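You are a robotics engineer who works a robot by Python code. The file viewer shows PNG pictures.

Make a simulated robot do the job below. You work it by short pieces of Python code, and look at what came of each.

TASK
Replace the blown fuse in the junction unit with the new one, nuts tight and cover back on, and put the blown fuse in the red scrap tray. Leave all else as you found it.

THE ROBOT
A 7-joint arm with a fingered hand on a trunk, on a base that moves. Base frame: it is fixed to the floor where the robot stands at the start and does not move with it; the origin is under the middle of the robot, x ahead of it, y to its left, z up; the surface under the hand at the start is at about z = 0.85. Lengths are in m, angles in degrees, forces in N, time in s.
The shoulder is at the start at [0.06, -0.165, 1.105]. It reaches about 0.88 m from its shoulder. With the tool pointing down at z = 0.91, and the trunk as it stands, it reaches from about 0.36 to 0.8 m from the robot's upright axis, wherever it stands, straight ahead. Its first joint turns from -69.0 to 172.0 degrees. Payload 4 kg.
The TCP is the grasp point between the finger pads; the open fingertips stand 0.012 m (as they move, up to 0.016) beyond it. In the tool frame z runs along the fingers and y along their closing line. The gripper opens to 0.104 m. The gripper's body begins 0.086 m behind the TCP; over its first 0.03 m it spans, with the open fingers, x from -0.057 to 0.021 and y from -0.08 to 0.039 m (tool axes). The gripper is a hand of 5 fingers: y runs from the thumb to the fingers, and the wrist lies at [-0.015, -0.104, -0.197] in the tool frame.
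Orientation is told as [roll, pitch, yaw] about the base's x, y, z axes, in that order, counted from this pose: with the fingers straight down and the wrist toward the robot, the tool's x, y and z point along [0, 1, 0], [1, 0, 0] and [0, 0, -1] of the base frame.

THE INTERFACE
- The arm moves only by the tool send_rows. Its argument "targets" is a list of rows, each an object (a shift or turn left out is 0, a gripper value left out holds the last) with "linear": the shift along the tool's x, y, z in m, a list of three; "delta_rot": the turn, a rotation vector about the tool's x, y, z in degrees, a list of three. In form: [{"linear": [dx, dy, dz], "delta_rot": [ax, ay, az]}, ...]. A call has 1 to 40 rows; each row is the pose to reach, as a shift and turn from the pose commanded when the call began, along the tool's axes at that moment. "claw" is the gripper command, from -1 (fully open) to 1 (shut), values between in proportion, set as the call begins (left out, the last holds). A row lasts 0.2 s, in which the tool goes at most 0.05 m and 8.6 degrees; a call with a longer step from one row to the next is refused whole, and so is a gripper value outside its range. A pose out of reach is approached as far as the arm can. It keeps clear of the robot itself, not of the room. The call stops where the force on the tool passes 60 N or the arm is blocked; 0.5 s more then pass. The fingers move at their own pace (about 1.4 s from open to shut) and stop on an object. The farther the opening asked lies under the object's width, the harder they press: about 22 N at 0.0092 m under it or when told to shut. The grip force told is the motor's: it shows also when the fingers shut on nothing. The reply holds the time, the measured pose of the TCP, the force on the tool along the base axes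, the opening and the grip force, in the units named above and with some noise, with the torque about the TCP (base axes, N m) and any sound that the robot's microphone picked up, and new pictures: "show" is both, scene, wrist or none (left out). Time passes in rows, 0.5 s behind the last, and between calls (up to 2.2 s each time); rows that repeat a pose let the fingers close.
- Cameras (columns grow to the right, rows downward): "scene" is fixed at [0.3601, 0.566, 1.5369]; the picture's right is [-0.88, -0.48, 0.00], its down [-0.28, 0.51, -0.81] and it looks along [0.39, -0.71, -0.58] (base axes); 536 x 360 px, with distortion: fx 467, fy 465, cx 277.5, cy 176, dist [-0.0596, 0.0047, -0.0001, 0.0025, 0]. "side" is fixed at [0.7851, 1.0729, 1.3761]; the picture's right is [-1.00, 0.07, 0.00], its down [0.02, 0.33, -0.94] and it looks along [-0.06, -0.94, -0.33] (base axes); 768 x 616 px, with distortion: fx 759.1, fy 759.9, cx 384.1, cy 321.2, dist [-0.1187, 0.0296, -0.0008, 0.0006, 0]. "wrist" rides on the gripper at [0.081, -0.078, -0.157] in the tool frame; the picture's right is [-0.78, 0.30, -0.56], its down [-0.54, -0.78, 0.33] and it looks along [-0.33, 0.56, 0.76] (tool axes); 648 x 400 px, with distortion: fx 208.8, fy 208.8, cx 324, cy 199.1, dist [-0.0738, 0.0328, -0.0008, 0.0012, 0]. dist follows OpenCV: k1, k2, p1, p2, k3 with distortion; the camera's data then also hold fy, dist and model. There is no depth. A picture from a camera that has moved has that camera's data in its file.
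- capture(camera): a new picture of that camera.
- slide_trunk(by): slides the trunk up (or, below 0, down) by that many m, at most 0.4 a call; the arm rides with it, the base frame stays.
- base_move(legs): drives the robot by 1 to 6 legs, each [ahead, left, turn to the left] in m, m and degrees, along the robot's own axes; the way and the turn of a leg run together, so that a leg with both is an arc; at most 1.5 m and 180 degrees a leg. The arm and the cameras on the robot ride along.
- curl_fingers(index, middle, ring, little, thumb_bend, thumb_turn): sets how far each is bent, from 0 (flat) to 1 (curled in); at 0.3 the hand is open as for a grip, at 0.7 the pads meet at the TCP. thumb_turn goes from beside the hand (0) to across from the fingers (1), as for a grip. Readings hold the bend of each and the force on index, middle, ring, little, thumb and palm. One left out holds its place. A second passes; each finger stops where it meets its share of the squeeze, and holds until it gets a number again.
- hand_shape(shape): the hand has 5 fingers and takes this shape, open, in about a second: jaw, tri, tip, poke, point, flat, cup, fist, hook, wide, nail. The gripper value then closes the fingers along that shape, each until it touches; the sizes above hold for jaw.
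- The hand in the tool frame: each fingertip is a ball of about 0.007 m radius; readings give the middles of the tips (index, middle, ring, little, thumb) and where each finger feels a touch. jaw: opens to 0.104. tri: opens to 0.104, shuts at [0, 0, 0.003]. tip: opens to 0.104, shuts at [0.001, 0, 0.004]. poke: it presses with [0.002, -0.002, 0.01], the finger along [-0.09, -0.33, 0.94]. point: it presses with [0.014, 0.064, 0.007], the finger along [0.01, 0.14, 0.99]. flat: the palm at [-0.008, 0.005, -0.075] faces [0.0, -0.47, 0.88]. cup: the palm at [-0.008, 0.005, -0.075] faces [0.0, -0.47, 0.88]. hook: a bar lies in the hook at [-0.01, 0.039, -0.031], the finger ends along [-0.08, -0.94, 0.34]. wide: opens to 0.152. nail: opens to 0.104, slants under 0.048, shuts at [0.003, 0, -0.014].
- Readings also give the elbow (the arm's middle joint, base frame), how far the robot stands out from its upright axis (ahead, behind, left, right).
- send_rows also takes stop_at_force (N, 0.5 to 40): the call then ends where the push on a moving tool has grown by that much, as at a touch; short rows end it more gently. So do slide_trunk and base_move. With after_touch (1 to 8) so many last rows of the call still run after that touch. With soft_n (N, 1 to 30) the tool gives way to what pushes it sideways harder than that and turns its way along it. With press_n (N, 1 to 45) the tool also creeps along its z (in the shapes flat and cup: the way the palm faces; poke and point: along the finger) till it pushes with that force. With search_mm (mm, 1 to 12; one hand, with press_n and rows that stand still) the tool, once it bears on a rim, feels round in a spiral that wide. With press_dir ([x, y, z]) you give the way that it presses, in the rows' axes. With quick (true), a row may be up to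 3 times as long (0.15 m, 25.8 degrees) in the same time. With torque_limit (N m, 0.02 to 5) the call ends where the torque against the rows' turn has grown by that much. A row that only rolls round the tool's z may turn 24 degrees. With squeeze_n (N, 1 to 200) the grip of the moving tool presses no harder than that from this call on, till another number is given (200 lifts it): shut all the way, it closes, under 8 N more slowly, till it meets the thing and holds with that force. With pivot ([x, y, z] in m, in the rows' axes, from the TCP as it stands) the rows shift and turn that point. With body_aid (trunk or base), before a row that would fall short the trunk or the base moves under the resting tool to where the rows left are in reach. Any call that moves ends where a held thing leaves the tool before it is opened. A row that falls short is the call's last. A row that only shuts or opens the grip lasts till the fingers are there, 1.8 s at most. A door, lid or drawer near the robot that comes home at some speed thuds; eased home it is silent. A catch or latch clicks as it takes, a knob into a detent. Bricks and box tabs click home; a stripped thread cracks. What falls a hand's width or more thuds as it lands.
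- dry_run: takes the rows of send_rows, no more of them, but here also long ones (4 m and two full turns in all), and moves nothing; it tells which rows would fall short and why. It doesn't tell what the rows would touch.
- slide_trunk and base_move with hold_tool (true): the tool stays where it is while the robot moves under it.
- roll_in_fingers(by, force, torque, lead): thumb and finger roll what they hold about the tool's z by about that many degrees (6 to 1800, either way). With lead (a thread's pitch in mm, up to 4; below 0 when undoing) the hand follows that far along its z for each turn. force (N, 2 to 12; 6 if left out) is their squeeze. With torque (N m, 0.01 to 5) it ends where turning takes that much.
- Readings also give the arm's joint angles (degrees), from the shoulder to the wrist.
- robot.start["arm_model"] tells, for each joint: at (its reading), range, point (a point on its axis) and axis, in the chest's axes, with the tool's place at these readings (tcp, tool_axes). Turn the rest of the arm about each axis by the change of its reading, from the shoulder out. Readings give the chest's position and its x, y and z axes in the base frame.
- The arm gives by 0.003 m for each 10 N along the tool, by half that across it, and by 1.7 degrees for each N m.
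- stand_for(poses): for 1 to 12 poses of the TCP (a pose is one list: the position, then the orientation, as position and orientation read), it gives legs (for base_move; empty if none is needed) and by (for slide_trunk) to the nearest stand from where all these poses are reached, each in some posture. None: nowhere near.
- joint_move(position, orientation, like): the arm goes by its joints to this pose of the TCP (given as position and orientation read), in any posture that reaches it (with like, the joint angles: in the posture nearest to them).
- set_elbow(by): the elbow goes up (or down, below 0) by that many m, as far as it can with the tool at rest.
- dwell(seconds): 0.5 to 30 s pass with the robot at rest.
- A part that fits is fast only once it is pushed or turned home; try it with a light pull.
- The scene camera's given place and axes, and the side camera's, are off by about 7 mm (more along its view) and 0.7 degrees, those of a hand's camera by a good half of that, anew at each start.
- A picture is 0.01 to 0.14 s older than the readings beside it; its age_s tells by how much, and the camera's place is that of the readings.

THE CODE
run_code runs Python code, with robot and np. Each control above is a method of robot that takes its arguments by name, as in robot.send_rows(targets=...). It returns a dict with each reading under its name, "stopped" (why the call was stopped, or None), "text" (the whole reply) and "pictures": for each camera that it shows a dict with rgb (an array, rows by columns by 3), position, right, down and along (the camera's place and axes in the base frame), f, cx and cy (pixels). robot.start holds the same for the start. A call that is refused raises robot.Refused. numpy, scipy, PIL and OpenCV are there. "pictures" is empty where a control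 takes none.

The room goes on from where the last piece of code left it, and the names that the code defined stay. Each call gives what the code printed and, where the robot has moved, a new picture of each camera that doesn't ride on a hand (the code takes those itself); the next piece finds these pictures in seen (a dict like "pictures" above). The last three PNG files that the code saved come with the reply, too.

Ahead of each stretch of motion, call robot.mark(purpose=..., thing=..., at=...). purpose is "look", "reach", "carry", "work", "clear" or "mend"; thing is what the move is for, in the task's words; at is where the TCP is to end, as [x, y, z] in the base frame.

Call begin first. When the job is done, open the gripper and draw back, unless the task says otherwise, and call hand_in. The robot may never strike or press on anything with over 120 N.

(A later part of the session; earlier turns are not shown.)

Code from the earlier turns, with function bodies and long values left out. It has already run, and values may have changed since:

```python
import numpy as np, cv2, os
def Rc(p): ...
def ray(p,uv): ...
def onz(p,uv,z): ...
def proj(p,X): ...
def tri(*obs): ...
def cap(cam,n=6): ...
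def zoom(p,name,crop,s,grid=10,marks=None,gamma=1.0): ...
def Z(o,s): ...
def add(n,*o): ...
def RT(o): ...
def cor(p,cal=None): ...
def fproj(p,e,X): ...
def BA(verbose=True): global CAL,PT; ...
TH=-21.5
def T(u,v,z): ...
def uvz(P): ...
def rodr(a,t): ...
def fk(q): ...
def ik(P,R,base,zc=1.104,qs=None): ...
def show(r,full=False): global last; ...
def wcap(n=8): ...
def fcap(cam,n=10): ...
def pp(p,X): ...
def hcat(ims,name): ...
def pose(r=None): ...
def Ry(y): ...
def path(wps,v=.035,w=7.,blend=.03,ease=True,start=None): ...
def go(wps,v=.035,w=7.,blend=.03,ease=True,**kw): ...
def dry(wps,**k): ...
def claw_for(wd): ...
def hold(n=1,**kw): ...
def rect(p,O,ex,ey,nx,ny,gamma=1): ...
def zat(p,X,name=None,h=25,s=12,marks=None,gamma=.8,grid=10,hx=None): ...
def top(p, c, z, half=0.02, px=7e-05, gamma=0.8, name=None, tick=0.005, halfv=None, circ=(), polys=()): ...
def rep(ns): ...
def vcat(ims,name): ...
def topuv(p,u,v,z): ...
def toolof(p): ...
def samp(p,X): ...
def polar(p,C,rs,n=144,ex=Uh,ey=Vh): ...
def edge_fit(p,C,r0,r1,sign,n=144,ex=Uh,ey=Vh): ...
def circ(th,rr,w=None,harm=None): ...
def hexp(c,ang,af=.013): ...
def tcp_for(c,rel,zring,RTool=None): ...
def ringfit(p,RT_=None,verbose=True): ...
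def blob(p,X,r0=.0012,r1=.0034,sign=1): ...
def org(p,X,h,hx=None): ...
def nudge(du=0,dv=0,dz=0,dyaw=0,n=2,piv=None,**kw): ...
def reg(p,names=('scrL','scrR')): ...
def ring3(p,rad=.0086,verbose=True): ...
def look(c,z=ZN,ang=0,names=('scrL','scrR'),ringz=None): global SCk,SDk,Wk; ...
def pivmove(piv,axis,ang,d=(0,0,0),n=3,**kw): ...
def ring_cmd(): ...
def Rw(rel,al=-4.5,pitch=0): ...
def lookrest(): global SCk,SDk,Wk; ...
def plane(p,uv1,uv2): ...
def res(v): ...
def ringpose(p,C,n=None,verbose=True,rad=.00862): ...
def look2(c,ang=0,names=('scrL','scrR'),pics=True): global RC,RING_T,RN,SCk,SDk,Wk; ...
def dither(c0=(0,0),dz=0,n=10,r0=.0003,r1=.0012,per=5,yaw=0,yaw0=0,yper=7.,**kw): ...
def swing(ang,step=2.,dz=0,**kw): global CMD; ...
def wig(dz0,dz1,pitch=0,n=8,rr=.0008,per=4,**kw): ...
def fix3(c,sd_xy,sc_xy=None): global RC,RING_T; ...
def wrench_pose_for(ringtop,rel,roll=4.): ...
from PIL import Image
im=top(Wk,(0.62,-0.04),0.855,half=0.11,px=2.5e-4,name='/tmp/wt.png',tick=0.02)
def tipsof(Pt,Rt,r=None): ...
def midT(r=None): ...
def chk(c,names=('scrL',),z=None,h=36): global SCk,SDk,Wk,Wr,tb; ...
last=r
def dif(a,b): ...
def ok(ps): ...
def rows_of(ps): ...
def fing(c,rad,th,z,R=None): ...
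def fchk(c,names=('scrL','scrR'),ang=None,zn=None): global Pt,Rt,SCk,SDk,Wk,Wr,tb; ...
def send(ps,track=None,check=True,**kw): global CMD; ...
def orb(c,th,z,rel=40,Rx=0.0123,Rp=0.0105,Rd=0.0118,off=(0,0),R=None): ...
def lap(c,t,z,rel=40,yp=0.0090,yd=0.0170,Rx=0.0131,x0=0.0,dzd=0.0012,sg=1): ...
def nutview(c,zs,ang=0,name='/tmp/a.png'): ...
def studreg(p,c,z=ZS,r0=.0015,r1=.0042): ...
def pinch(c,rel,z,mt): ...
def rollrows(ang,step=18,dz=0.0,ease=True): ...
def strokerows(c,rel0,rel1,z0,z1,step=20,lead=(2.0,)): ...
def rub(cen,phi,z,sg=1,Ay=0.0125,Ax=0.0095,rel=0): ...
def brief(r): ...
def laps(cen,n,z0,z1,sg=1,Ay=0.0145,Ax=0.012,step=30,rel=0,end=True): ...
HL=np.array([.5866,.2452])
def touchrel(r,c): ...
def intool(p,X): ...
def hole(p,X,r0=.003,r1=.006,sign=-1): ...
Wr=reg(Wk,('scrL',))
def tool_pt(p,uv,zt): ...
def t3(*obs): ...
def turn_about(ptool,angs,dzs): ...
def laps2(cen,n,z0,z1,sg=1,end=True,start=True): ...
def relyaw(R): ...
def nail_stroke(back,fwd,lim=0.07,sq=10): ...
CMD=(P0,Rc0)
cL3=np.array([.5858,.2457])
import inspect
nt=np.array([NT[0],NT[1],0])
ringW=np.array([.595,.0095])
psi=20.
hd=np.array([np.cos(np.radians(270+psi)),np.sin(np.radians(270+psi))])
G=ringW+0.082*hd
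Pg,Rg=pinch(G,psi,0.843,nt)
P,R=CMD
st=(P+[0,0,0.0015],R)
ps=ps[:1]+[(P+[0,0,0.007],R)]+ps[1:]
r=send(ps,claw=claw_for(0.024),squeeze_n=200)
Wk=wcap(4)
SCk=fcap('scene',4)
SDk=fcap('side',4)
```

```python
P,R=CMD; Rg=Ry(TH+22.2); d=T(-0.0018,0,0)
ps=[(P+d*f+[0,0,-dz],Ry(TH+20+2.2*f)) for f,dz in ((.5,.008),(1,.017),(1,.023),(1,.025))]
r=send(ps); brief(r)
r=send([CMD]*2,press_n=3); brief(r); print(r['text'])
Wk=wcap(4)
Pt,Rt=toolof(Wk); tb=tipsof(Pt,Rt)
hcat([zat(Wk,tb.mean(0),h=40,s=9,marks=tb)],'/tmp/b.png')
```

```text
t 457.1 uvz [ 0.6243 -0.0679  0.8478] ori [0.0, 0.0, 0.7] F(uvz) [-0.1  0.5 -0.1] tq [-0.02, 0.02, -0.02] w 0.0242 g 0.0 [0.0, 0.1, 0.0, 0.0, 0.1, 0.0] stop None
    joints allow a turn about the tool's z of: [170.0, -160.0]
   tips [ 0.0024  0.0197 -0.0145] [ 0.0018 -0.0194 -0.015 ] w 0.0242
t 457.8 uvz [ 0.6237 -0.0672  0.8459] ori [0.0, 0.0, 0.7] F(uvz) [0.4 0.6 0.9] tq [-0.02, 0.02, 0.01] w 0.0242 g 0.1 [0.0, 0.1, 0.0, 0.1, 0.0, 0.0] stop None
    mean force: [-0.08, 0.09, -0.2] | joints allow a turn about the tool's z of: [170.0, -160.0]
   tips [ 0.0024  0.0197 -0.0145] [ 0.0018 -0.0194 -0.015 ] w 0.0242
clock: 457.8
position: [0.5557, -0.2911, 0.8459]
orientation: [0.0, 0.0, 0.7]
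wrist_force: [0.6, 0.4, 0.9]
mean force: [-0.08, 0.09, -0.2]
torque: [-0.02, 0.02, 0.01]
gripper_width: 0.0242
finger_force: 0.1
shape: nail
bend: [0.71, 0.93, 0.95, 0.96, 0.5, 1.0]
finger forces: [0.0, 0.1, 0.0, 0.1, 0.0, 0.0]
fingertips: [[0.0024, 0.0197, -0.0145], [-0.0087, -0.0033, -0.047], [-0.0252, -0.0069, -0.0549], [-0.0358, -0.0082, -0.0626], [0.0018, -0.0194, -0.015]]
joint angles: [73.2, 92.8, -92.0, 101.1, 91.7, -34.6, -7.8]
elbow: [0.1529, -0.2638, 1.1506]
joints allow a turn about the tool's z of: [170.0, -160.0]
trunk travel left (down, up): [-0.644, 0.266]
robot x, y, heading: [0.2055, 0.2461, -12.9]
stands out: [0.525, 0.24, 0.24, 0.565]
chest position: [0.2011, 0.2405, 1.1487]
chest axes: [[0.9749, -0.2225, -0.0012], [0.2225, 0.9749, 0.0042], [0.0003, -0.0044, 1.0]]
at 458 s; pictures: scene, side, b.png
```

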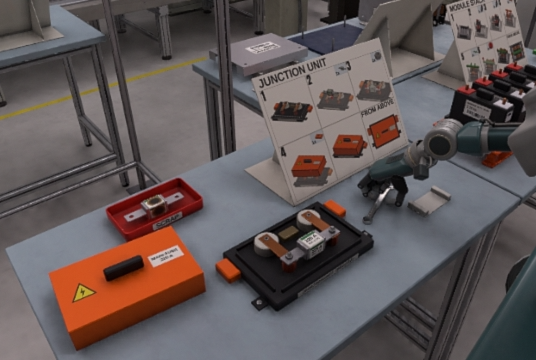

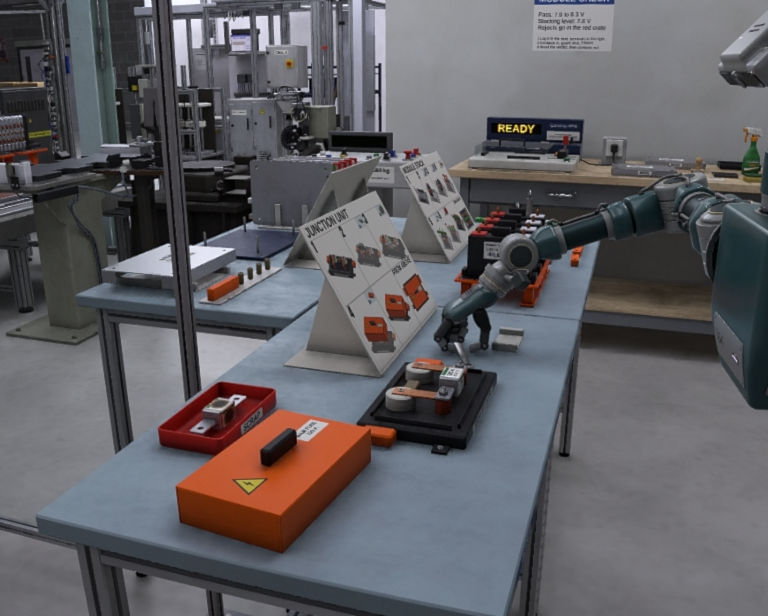

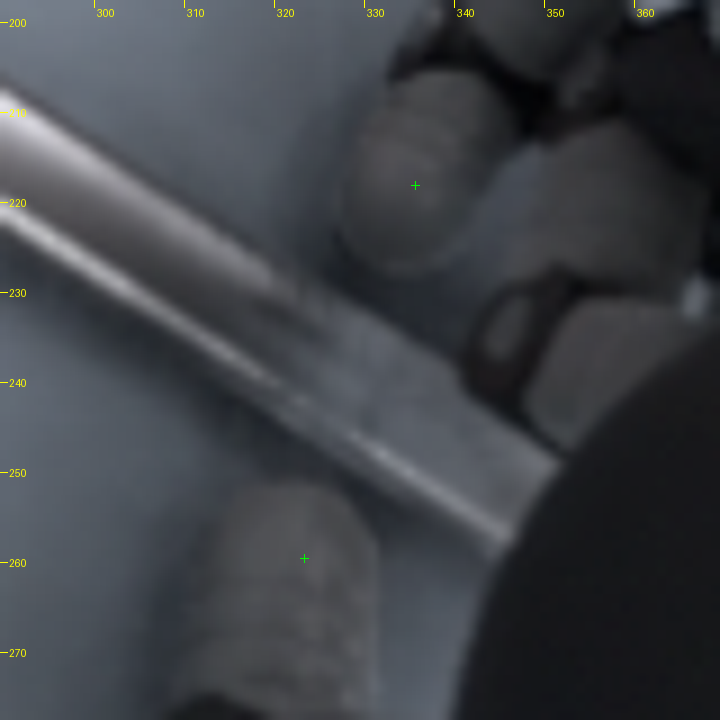

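```python
def handle_tool(W,pts,zw):
    Pt,Rt=toolof(W)
    return [ (Rt.T@(onz(W,p,zw)-Pt)).round(4) for p in pts]
# pixel coordinates from the zoomed picture: x=289.5+X/9, y=197.5+Y/9
f=lambda X,Y:(289.5+X/9,197.5+Y/9)
print('far top edge',handle_tool(Wk,[f(0,88),f(275,268),f(560,462)],0.8545))
print('near top edge',handle_tool(Wk,[f(0,212),f(275,385),f(505,537)],0.8545))
print('near bottom',handle_tool(Wk,[f(275,415),f(430,505)],0.850))
Pt,Rt=toolof(Wk); print(uvz(Pt), uvz(pose(last)[0]))
top(Wk,(.62,-.05),0.8545,half=0.04,halfv=0.08,px=1.2e-4,tick=.01,name='/tmp/a.png');
```

```text
far top edge [array([ 0.0421,  0.0035, -0.0089]), array([ 0.0099,  0.0028, -0.0089]), array([-0.0283,  0.0011, -0.009 ])]
near top edge [array([ 0.0372, -0.007 , -0.0089]), array([ 0.0057, -0.0078, -0.0089]), array([-0.024 , -0.0092, -0.0089])]
near bottom [array([ 0.0024, -0.0083, -0.0044]), array([-0.0174, -0.0083, -0.0044])]
[ 0.62312983 -0.06733319  0.84556948] [ 0.62372155 -0.06717982  0.8459    ]
at 458 s; pictures: a.png
```

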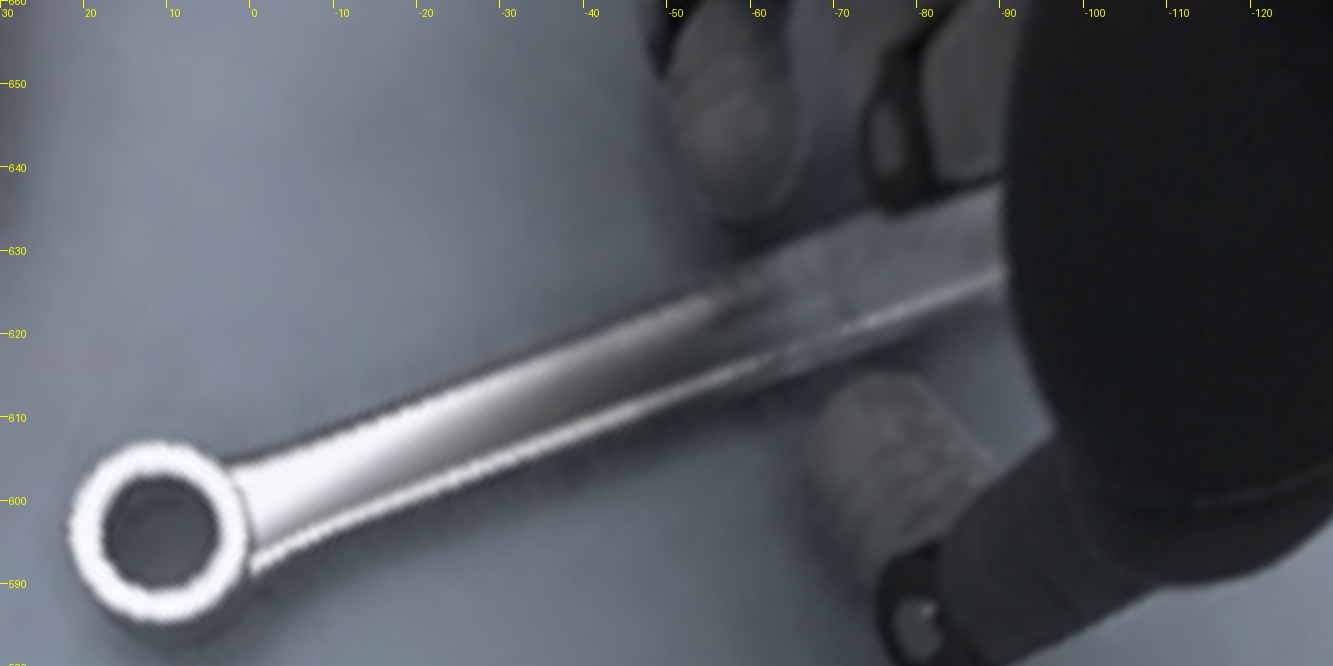

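```python
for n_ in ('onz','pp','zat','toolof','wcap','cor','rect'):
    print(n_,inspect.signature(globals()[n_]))
print(pp(Wk,tb[0]),pp(Wk,tb[1]))
for u,v in ((.6238,-.05),(.6132,-.05)):
    X=T(u,v,.8545); q=pp(Wk,X); print(q, uvz(onz(Wk,q,.8545)), Rt.T@(X-Pt))
print(relyaw(Rt))
im=zat(Wk,tb.mean(0),h=40,s=9,marks=np.array([Pt+Rt@np.array([x,y,-.0089]) for x in (0,.01,.02,.03) for y in (-.006,.006)]))
hcat([im],'/tmp/b.png')
```

```text
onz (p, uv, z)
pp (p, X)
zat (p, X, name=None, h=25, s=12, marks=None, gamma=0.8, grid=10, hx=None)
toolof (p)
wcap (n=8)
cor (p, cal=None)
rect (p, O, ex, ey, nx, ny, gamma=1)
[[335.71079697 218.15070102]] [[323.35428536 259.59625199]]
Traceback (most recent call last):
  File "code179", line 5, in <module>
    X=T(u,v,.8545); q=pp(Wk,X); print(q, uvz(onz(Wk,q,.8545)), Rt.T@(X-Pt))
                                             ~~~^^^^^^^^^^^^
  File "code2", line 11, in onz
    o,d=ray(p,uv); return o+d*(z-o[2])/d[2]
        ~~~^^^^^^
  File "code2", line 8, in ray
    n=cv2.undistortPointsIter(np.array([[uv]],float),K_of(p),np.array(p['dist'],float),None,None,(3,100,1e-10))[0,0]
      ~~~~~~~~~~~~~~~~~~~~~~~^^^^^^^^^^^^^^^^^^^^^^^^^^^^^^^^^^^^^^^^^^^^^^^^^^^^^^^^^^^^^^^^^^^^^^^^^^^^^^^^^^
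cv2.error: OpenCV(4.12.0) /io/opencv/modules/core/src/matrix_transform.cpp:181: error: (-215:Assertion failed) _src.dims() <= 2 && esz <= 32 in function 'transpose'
at 458 s; pictures: none, as the robot has not moved
```

```python
for u,v in ((.6238,-.05),(.6132,-.05)):
    X=T(u,v,.8545); q=pp(Wk,X)[0]; print(q, uvz(onz(Wk,q,.8545)), Rt.T@(X-Pt))
print(relyaw(Rt), Rt)
im=zat(Wk,tb.mean(0),h=40,s=9,marks=np.array([Pt+Rt@np.array([x,y,-.0089]) for x in (0,.01,.02,.03) for y in (-.006,.006)]))
hcat([im],'/tmp/b.png')
```

```text
[315.89816195 224.074141  ] [ 0.62067472 -0.05252186  0.8545    ] [ 0.01578067  0.00719569 -0.00893506]
[308.17220198 231.69679783] [ 0.60992596 -0.0524767   0.8545    ] [ 0.01981382 -0.00260702 -0.0089113 ]
22.363835100945664 [[-1.50747169e-02  9.99884058e-01 -2.15000983e-03]
 [ 9.99886132e-01  1.50761610e-02  6.57077048e-04]
 [ 6.89414760e-04 -2.13985977e-03 -9.99997473e-01]]
at 458 s; pictures: b.png
```

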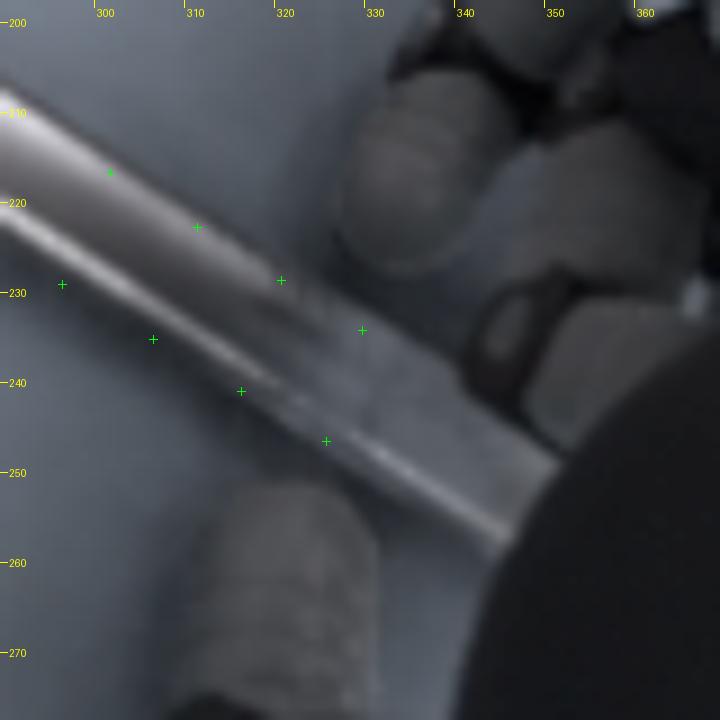

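```python
P,R=CMD; yd=R[:,1]
r=send([(P+yd*.002+[0,0,-.002],R),(P+yd*.002+[0,0,-.0028],R),(P+yd*.002+[0,0,-.0028],R),(P+yd*.002+[0,0,-.0028],R)],press_n=3); brief(r)
if r['wrist_force'][2]<1.5 and max(r['finger_forces'])<1 if 'finger_forces' in r else False:
    print('no touch yet')
print(list(r.keys()))
```

```text
t 459.1 uvz [ 0.6252 -0.0673  0.8431] ori [0.0, -0.3, 0.7] F(uvz) [-0.  -0.8  3.1] tq [0.01, 0.01, 0.01] w 0.0242 g 0.1 [2.8, 0.0, 0.1, 0.1, 0.9, 0.0] stop None
    mean force: [-0.01, 0.24, 4.42] | touch: [[0.0064, 0.015, -0.0071], -, -, -, [0.0021, -0.02, -0.007]] | joints allow a turn about the tool's z of: [170.0, -160.0]
   tips [ 0.0034  0.0183 -0.0137] [ 0.0018 -0.0194 -0.015 ] w 0.0242
['stopped', 'text', 'clock', 'position', 'orientation', 'wrist_force', 'mean force', 'torque', 'gripper_width', 'finger_force', 'shape', 'bend', 'finger forces', 'fingertips', 'touch', 'joint angles', 'elbow', "joints allow a turn about the tool's z of", 'trunk travel left (down, up)', 'robot x, y, heading', 'stands out', 'chest position', 'chest axes', 'pictures']
at 459 s; pictures: scene, side
```

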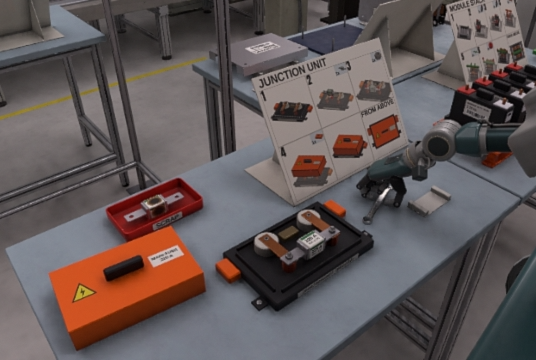

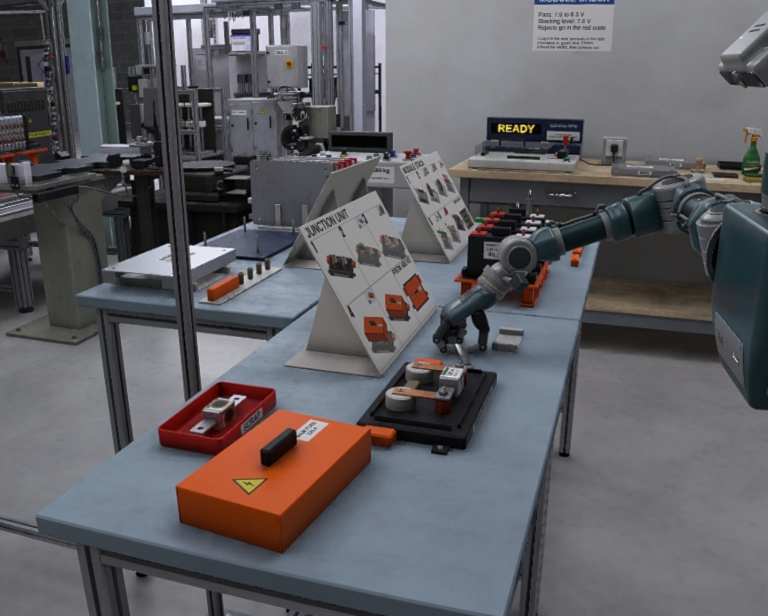

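```python
r=send([CMD],claw=1,squeeze_n=7,press_n=3); brief(r); print(r['touch'])
def wlook(zt=-.0089,h=40):
    global Wk,SDk,SCk,Pt,Rt,tb
    Wk=wcap(3); Pt,Rt=toolof(Wk); tb=tipsof(Pt,Rt)
    a=zat(Wk,Pt+Rt@np.array([.045,0,zt]),h=45,s=6,hx=90,marks=np.vstack([tb,[Pt+Rt@np.array([x,y,zt]) for x in (0,.02,.04,.06) for y in (-.007,.005)]]))
    hcat([a],'/tmp/b.png')
wlook()
```

```text
t 459.8 uvz [ 0.625  -0.0675  0.8429] ori [0.0, -0.3, 0.7] F(uvz) [1.2 0.3 4.3] tq [0.0, 0.0, -0.04] w 0.0146 g 0.0 [2.8, 0.1, 0.0, 0.1, 1.2, 0.0] stop None
    touch: [[0.0055, 0.009, -0.0084], -, -, -, [0.0022, -0.0134, -0.01]] | joints allow a turn about the tool's z of: [170.0, -160.0]
   tips [ 0.0029  0.0115 -0.0142] [ 0.0019 -0.0136 -0.0148] w 0.0146
[[0.0055, 0.009, -0.0084], None, None, None, [0.0022, -0.0134, -0.01]]
at 460 s; pictures: scene, side, b.png
```

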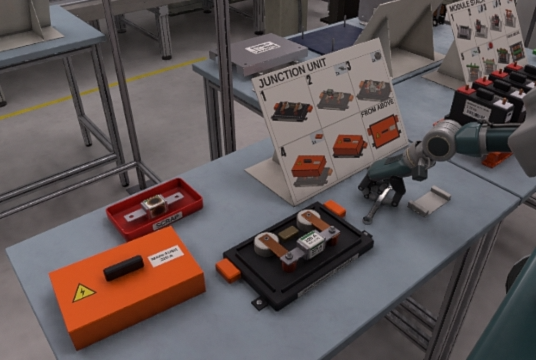

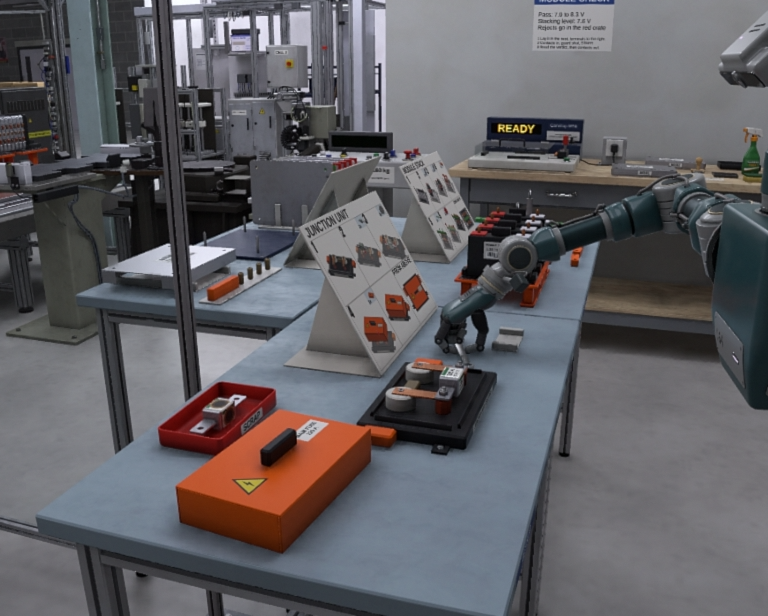

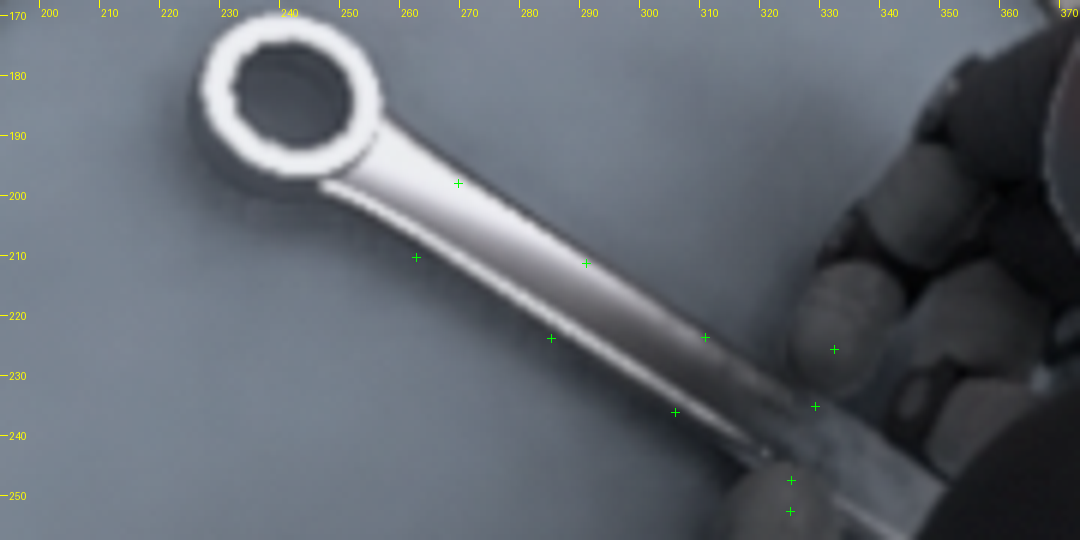

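```python
r=send([CMD]*2,claw=1,squeeze_n=8,press_n=3); brief(r); print(r['touch'])
assert r['finger_force']>5
Pr=np.array(T(.5476,-.0746,0))
robot.mark(purpose='carry',thing='wrench',at=[float(x) for x in T(.5461,-.159,.858)])
P,R=CMD
r=send([(P+[0,0,z],R) for z in (.003,.009,.016,.022)]); brief(r); print(r['touch'])
wlook()
```

```text
t 460.7 uvz [ 0.6249 -0.0676  0.843 ] ori [0.1, -0.2, 0.7] F(uvz) [-0.4 -0.1  1.6] tq [0.01, 0.01, 0.03] w 0.0095 g 5.1 [5.4, 0.0, 0.1, 0.0, 4.1, 0.1] stop None
    mean force: [0.28, -0.26, 2.84] | touch: [[0.0042, 0.0066, -0.0118], -, -, -, [0.0039, -0.0078, -0.0122]] | joints allow a turn about the tool's z of: [170.0, -160.0]
   tips [ 0.0031  0.0094 -0.0134] [ 0.0033 -0.0129 -0.0162] w 0.0095
[[0.0042, 0.0066, -0.0118], None, None, None, [0.0039, -0.0078, -0.0122]]
t 462.3 uvz [ 0.6271 -0.0666  0.8633] ori [0.1, -0.1, 0.7] F(uvz) [ 0.3  0.3 -1. ] tq [0.01, -0.05, 0.0] w 0.0069 g 8.0 [7.0, 0.1, 0.0, 0.0, 9.6, 0.0] stop None
    touch: [[0.0018, 0.0055, -0.0112], -, -, -, [0.0034, -0.0085, -0.0093]] | joints allow a turn about the tool's z of: [170.0, -160.0]
   tips [ 0.0039  0.0099 -0.014 ] [ 0.0038 -0.0129 -0.0152] w 0.0069
[[0.0018, 0.0055, -0.0112], None, None, None, [0.0034, -0.0085, -0.0093]]
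at 462 s; pictures: scene, side, b.png
```

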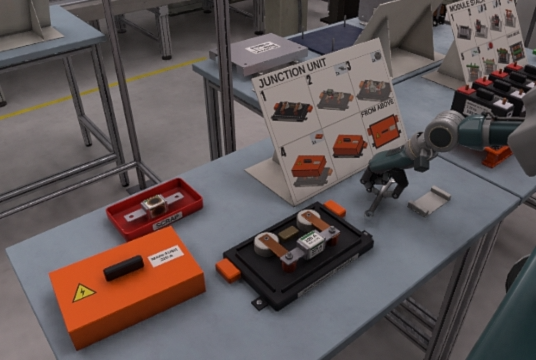

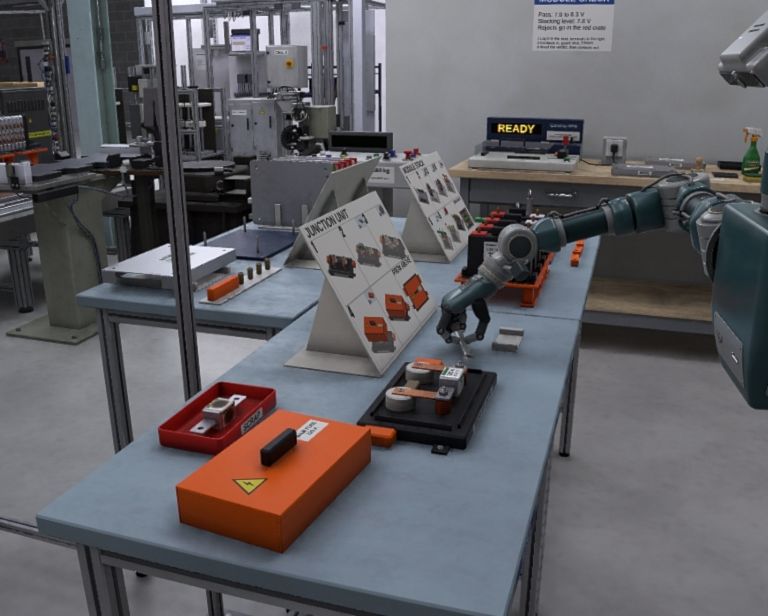

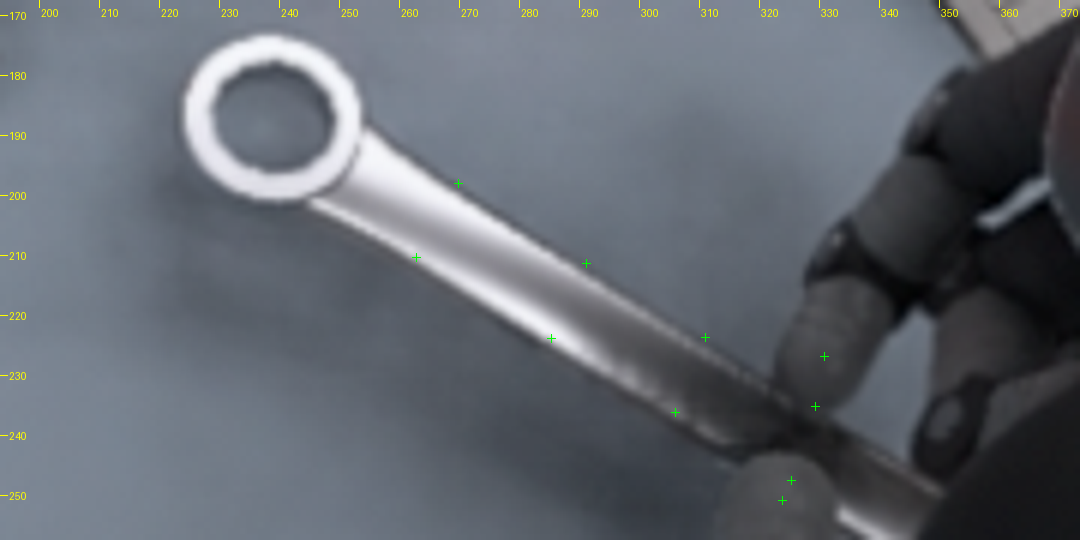

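```python
C0=Pt+Rt@np.array([.0845,-.002,-.012])
try:
    out=ringpose(Wk,C0); print(out)
except Exception as e:
    import traceback; traceback.print_exc()
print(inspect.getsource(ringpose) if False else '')
SDk=fcap('side',3); SCk=fcap('scene',3)
hcat([zat(SDk,Pt,h=30,s=10),zat(SCk,Pt,h=30,s=10)],'/tmp/a.png')
```

```text
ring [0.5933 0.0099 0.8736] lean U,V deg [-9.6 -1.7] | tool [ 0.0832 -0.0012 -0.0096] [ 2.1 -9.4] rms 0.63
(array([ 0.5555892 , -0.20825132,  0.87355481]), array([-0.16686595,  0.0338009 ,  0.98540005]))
at 462 s; pictures: a.png
```

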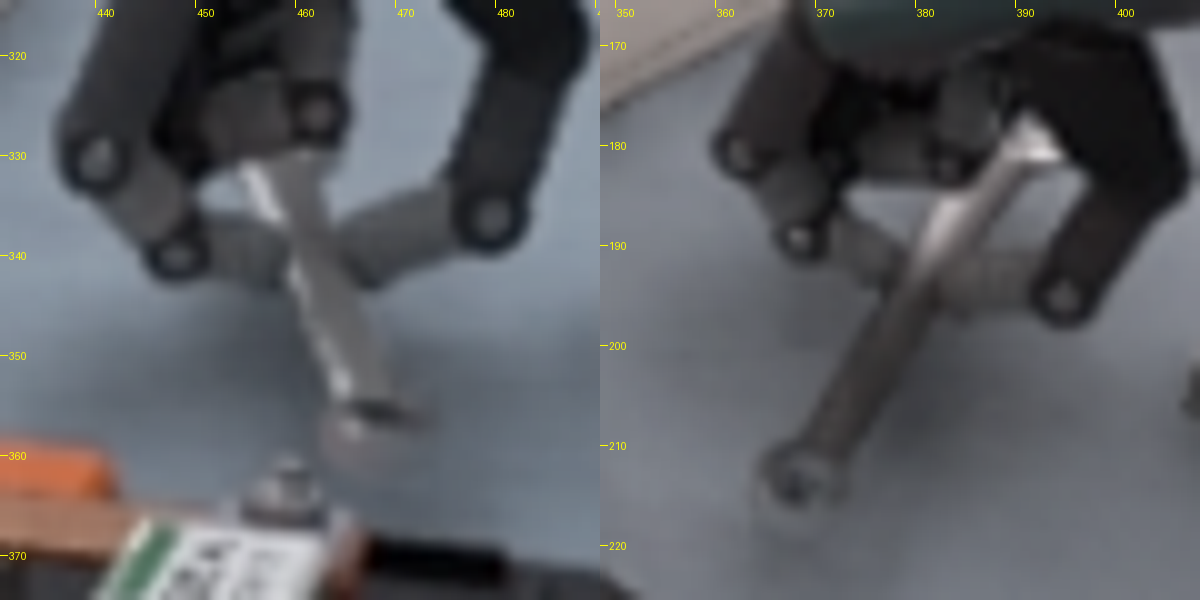

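```python
P,R=CMD
Pe=T(.5460,-.1585,.8610); Re=Ry(TH-1)
ps=path([(P+T(-.004,-.006,.011),Ry(TH+21)),(Pe+[0,0,.014],Re),(Pe+[0,0,.004],Re)],v=.028,w=6.,blend=.008)+[(Pe,Re)]
for p_,R_ in ps: print(uvz(p_).round(4),round(relyaw(R_),1))
r=send(ps); brief(r); print(r['touch'])
wlook()
try: out=ringpose(Wk,Pt+Rt@np.array([.0835,-.0012,-.011]))
except Exception as e: print(e)
SDk=fcap('side',3); SCk=fcap('scene',3)
hcat([zat(SDk,Pt,h=30,s=10),zat(SCk,Pt,h=30,s=10)],'/tmp/a.png')
```

```text
[ 0.6185 -0.0762  0.8752] 20.3
[ 0.6008 -0.0964  0.8757] 15.1
[ 0.5827 -0.1169  0.8755] 9.8
[ 0.5647 -0.1374  0.8752] 4.5
[ 0.5478 -0.1565  0.8732] -0.5
[ 0.546  -0.1585  0.865 ] -1.0
[ 0.546  -0.1585  0.861 ] -1.0
t 464.2 uvz [ 0.548  -0.1584  0.86  ] ori [-0.2, 0.0, -22.5] F(uvz) [-0.1  0.4 -1. ] tq [-0.04, -0.02, -0.01] w 0.0067 g 7.9 [7.3, 0.0, 0.0, 0.0, 10.3, 0.0] stop None
    touch: [[0.0021, 0.0043, -0.0106], -, -, -, [0.0034, -0.0085, -0.009]] | joints allow a turn about the tool's z of: [150.0, 0.0]
   tips [ 0.0038  0.0089 -0.0138] [ 0.0038 -0.0129 -0.0152] w 0.0067
[[0.0021, 0.0043, -0.0106], None, None, None, [0.0034, -0.0085, -0.009]]
ring [ 0.5481 -0.0758  0.8707] lean U,V deg [-10.6   0.6] | tool [ 0.0831 -0.0011 -0.0109] [  0.2 -10.6] rms 0.61
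at 464 s; pictures: scene, side, b.png, a.png
```

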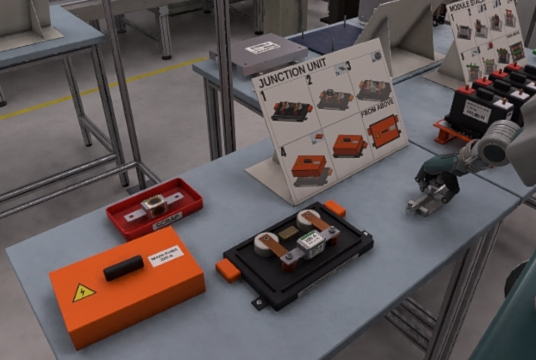

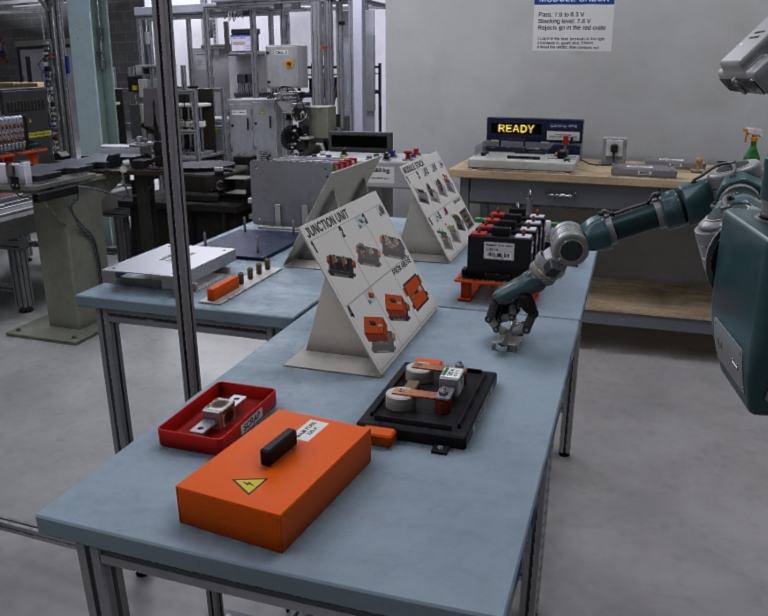

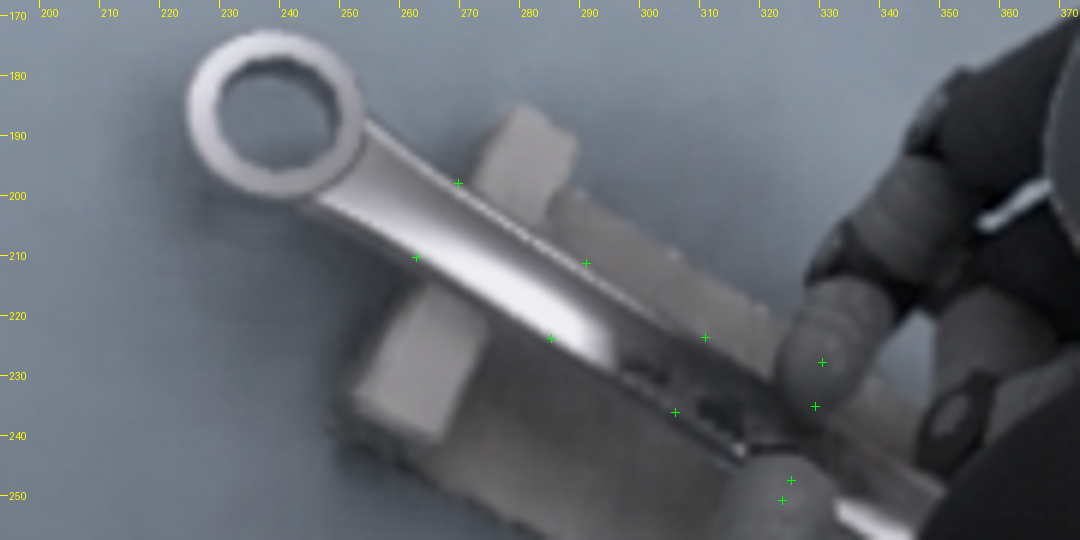

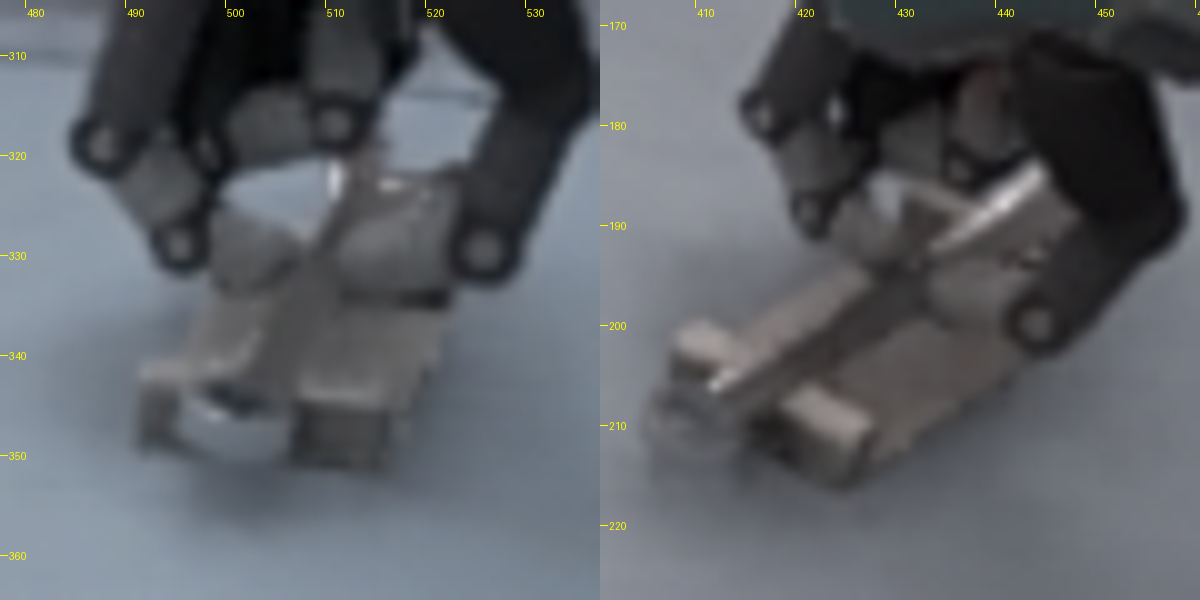

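```python
P,R=CMD
robot.mark(purpose='reach',thing='wrench',at=[float(x) for x in T(.5465,-.161,.8718)])
r=send([(P+[0,0,-.0005],R),(P+[0,0,-.0005],R),(P+T(0,-.001,.008),R),(P+T(0,-.002,.02),R),(P+T(0,-.003,.028),R),(P+T(0,-.003,.031),R)],claw=claw_for(.026),squeeze_n=200); brief(r)
r=robot.hand_shape(shape='tri'); show(r); print(r['fingertips'])
Wk=wcap(4); Pt,Rt=toolof(Wk)
out=ringpose(Wk,T(.548,-.0755,.8707))
top(Wk,(.547,-.13),0.8685,half=0.035,halfv=0.075,px=1.2e-4,tick=.005,name='/tmp/a.png');
```

```text
t 466.8 uvz [ 0.5468 -0.1617  0.8902] ori [-0.2, 0.0, -22.5] F(uvz) [-0.3 -0.6 -0.1] tq [0.01, -0.04, -0.03] w 0.025 g 0.0 [0.1, 0.1, 0.1, 0.0, 0.0, 0.1] stop None
    joints allow a turn about the tool's z of: [160.0, -170.0]
   tips [ 0.0029  0.0202 -0.0136] [ 0.003  -0.0214 -0.0149] w 0.025
t 467.7 uvz [ 0.5469 -0.1616  0.89  ] ori [-0.2, 0.0, -22.5] F(uvz) [-0.   0.1 -0.1] tq [0.01, -0.01, 0.0] w 0.0961 g 0.0 [0.0, 0.1, 0.0, 0.1, 0.1, 0.0] stop None
[[0.0084, 0.058, 0.0032], [-0.0087, 0.0527, 0.0045], [-0.0257, -0.0066, -0.0546], [-0.0367, -0.0089, -0.0616], [0.0, -0.0584, 0.0021]]
ring [ 0.5473 -0.0757  0.8722] lean U,V deg [-0.4 -0.3] | tool [ 0.0858 -0.0017  0.0189] [-0.5 -0.5] rms 0.61
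at 468 s; pictures: scene, side, a.png
```

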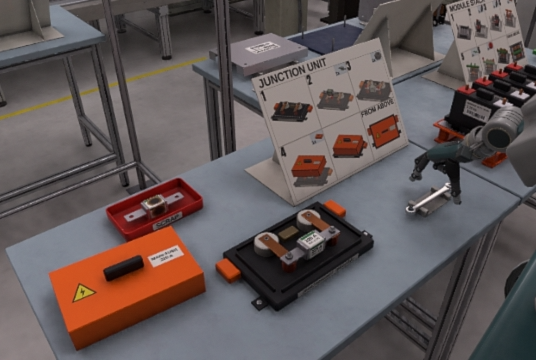

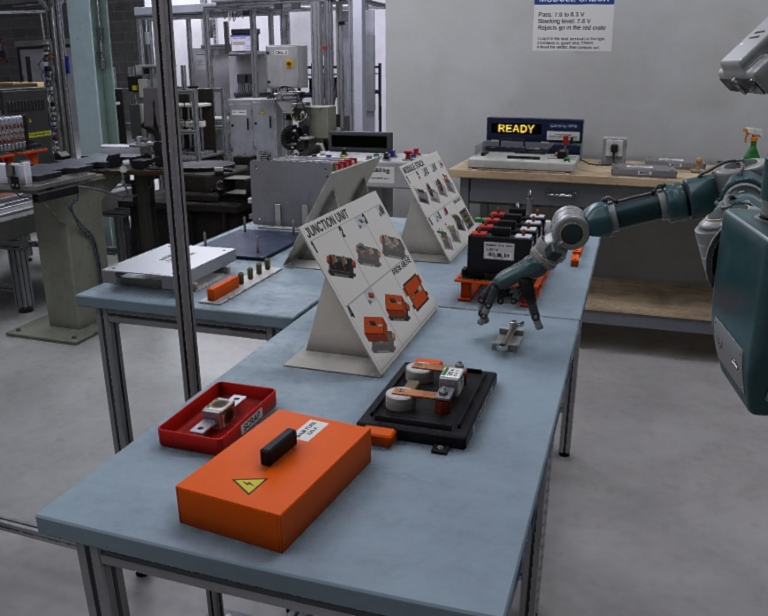

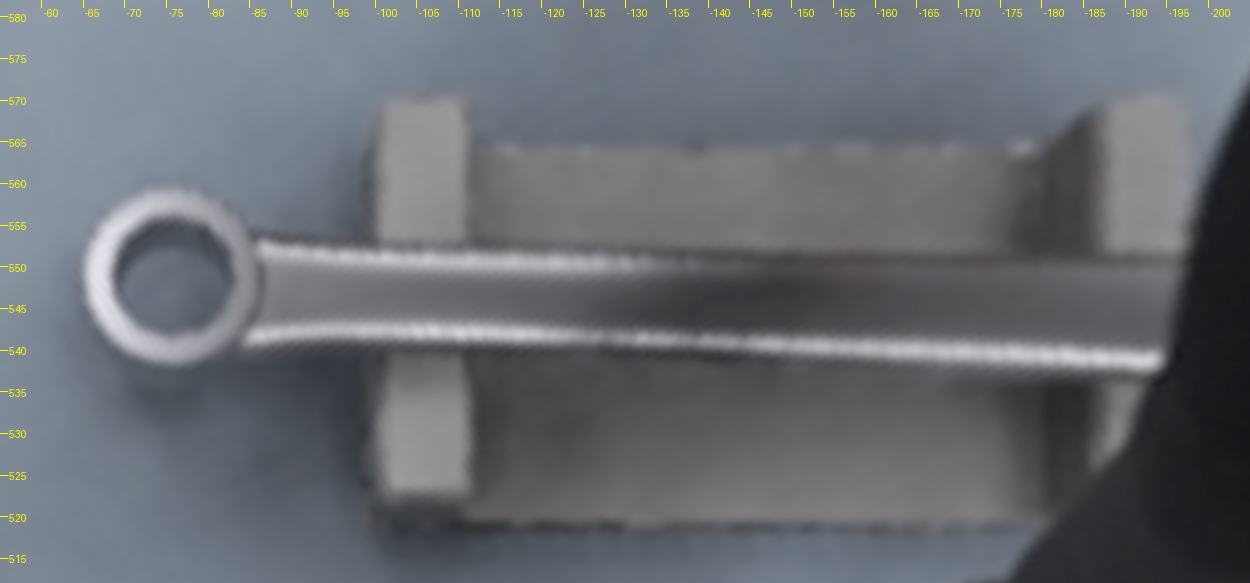

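```python
P,R=CMD; d=T(-.0007,-.0015,0); dz=.8718-pose(last)[0][2]
r=send([(P+d*f+[0,0,dz*f],R) for f in (.1,.3,.55,.8,.95,1)],claw=claw_for(.022)); print(r['fingertips'])
Wk=wcap(5); Pt,Rt=toolof(Wk); print(uvz(Pt))
out=ringpose(Wk,T(.5475,-.0757,.871))
tb=tipsof(Pt,Rt)
a=zat(Wk,Pt+Rt@np.array([.04,0,.003]),h=45,s=6,hx=90,marks=np.vstack([tb,[Pt+Rt@np.array([x,y,.003]) for x in (0,.02,.04,.06) for y in (-.007,.005)]]))
hcat([a],'/tmp/b.png')
```

```text
t 469.5 uvz [ 0.5472 -0.163   0.872 ] ori [-0.2, 0.0, -22.5] F(uvz) [0.6 0.3 0. ] tq [-0.02, 0.01, 0.02] w 0.0238 g 0.0 [0.0, 0.1, 0.1, 0.0, 0.0, 0.0] stop None
    joints allow a turn about the tool's z of: [150.0, -170.0]
[[0.0083, 0.0185, 0.0037], [-0.0089, 0.0177, 0.0024], [-0.0246, -0.0064, -0.0553], [-0.0367, -0.0089, -0.0616], [0.0004, -0.0172, 0.002]]
[ 0.54662398 -0.16228804  0.87266011]
ring [ 0.5466 -0.0752  0.8728] lean U,V deg [1.5 1. ] | tool [ 0.087  -0.0013 -0.0004] [0.8 1.4] rms 0.65
at 470 s; pictures: scene, side, b.png
```

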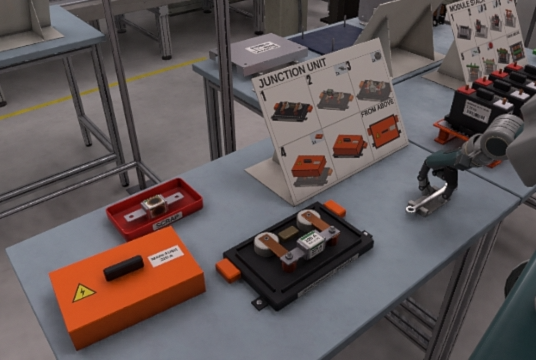

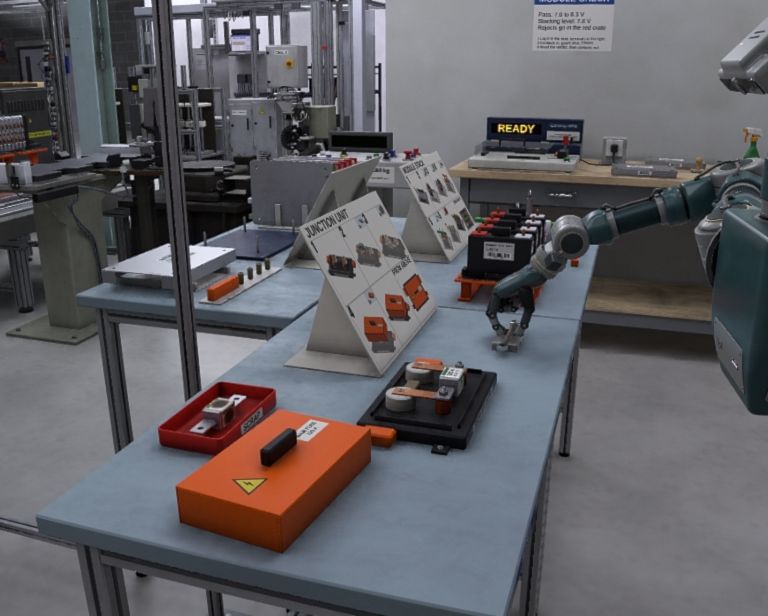

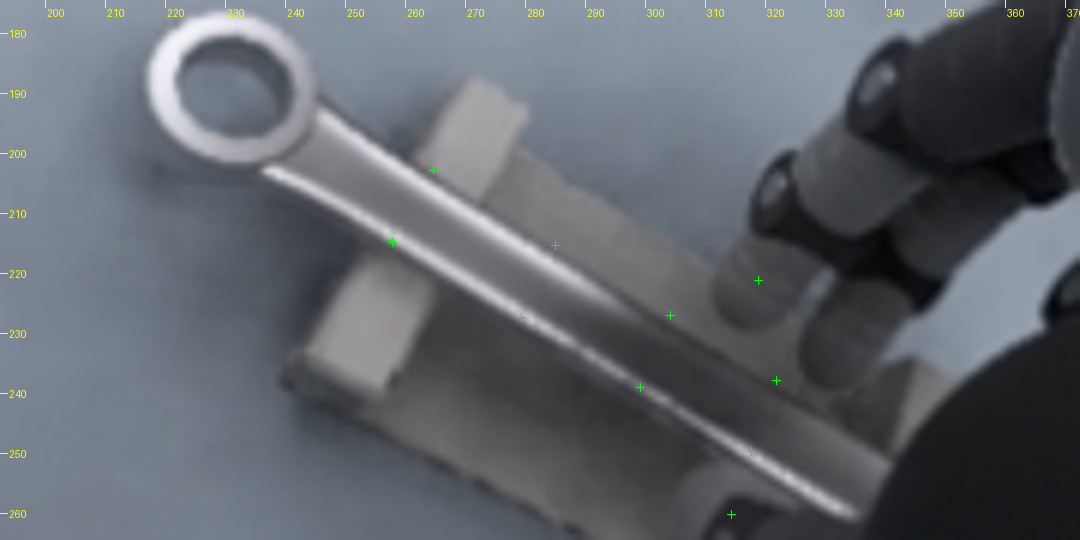

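```python
P,R=CMD
r=send([(P+T(-.001,0,0),R)]*2,claw=1,squeeze_n=14); 
if r['finger_force']<12: r=send([CMD])
print(r['fingertips'],r['touch'])
def wl(C=None,zt=.003):
    global Wk,Pt,Rt,tb,RC,RN,RTm
    Wk=wcap(5); Pt,Rt=toolof(Wk); tb=tipsof(Pt,Rt)
    RC,RN=ringpose(Wk,Pt+Rt@(RTm if C is None else np.array(C)))
    RTm=Rt.T@(RC-Pt)
    a=zat(Wk,Pt+Rt@np.array([.045,0,zt]),h=50,s=6,hx=90,marks=np.vstack([tb,[Pt+Rt@np.array([x,y,zt]) for x in (0,.02,.04,.06) for y in (-.007,.005)]]))
    hcat([a],'/tmp/b.png')
RTm=np.array([.087,-.001,0.]); wl()
```

```text
t 471.9 uvz [ 0.5453 -0.1613  0.8733] ori [-0.2, 0.0, -22.5] F(uvz) [-0.6 -0.3  1.8] tq [0.01, -0.02, 0.01] w 0.0101 g 14.4 [5.7, 5.8, 0.1, 0.0, 12.0, 0.0] stop None
    touch: [[0.0088, 0.006, 0.0042], [-0.0084, 0.006, 0.0038], -, -, [0.0001, -0.0074, 0.004]] | joints allow a turn about the tool's z of: [150.0, -180.0]
[[0.0093, 0.0113, 0.0039], [-0.0086, 0.0116, 0.0043], [-0.0245, -0.0049, -0.065], [-0.0363, -0.0063, -0.0696], [-0.0001, -0.0124, 0.0027]] [[0.0088, 0.006, 0.0042], [-0.0084, 0.006, 0.0038], None, None, [0.0001, -0.0074, 0.004]]
ring [ 0.5457 -0.0766  0.8727] lean U,V deg [-0.8  1.6] | tool [ 0.087  -0.0011  0.0004] [ 1.4 -0.9] rms 0.64
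at 472 s; pictures: scene, side, b.png
```

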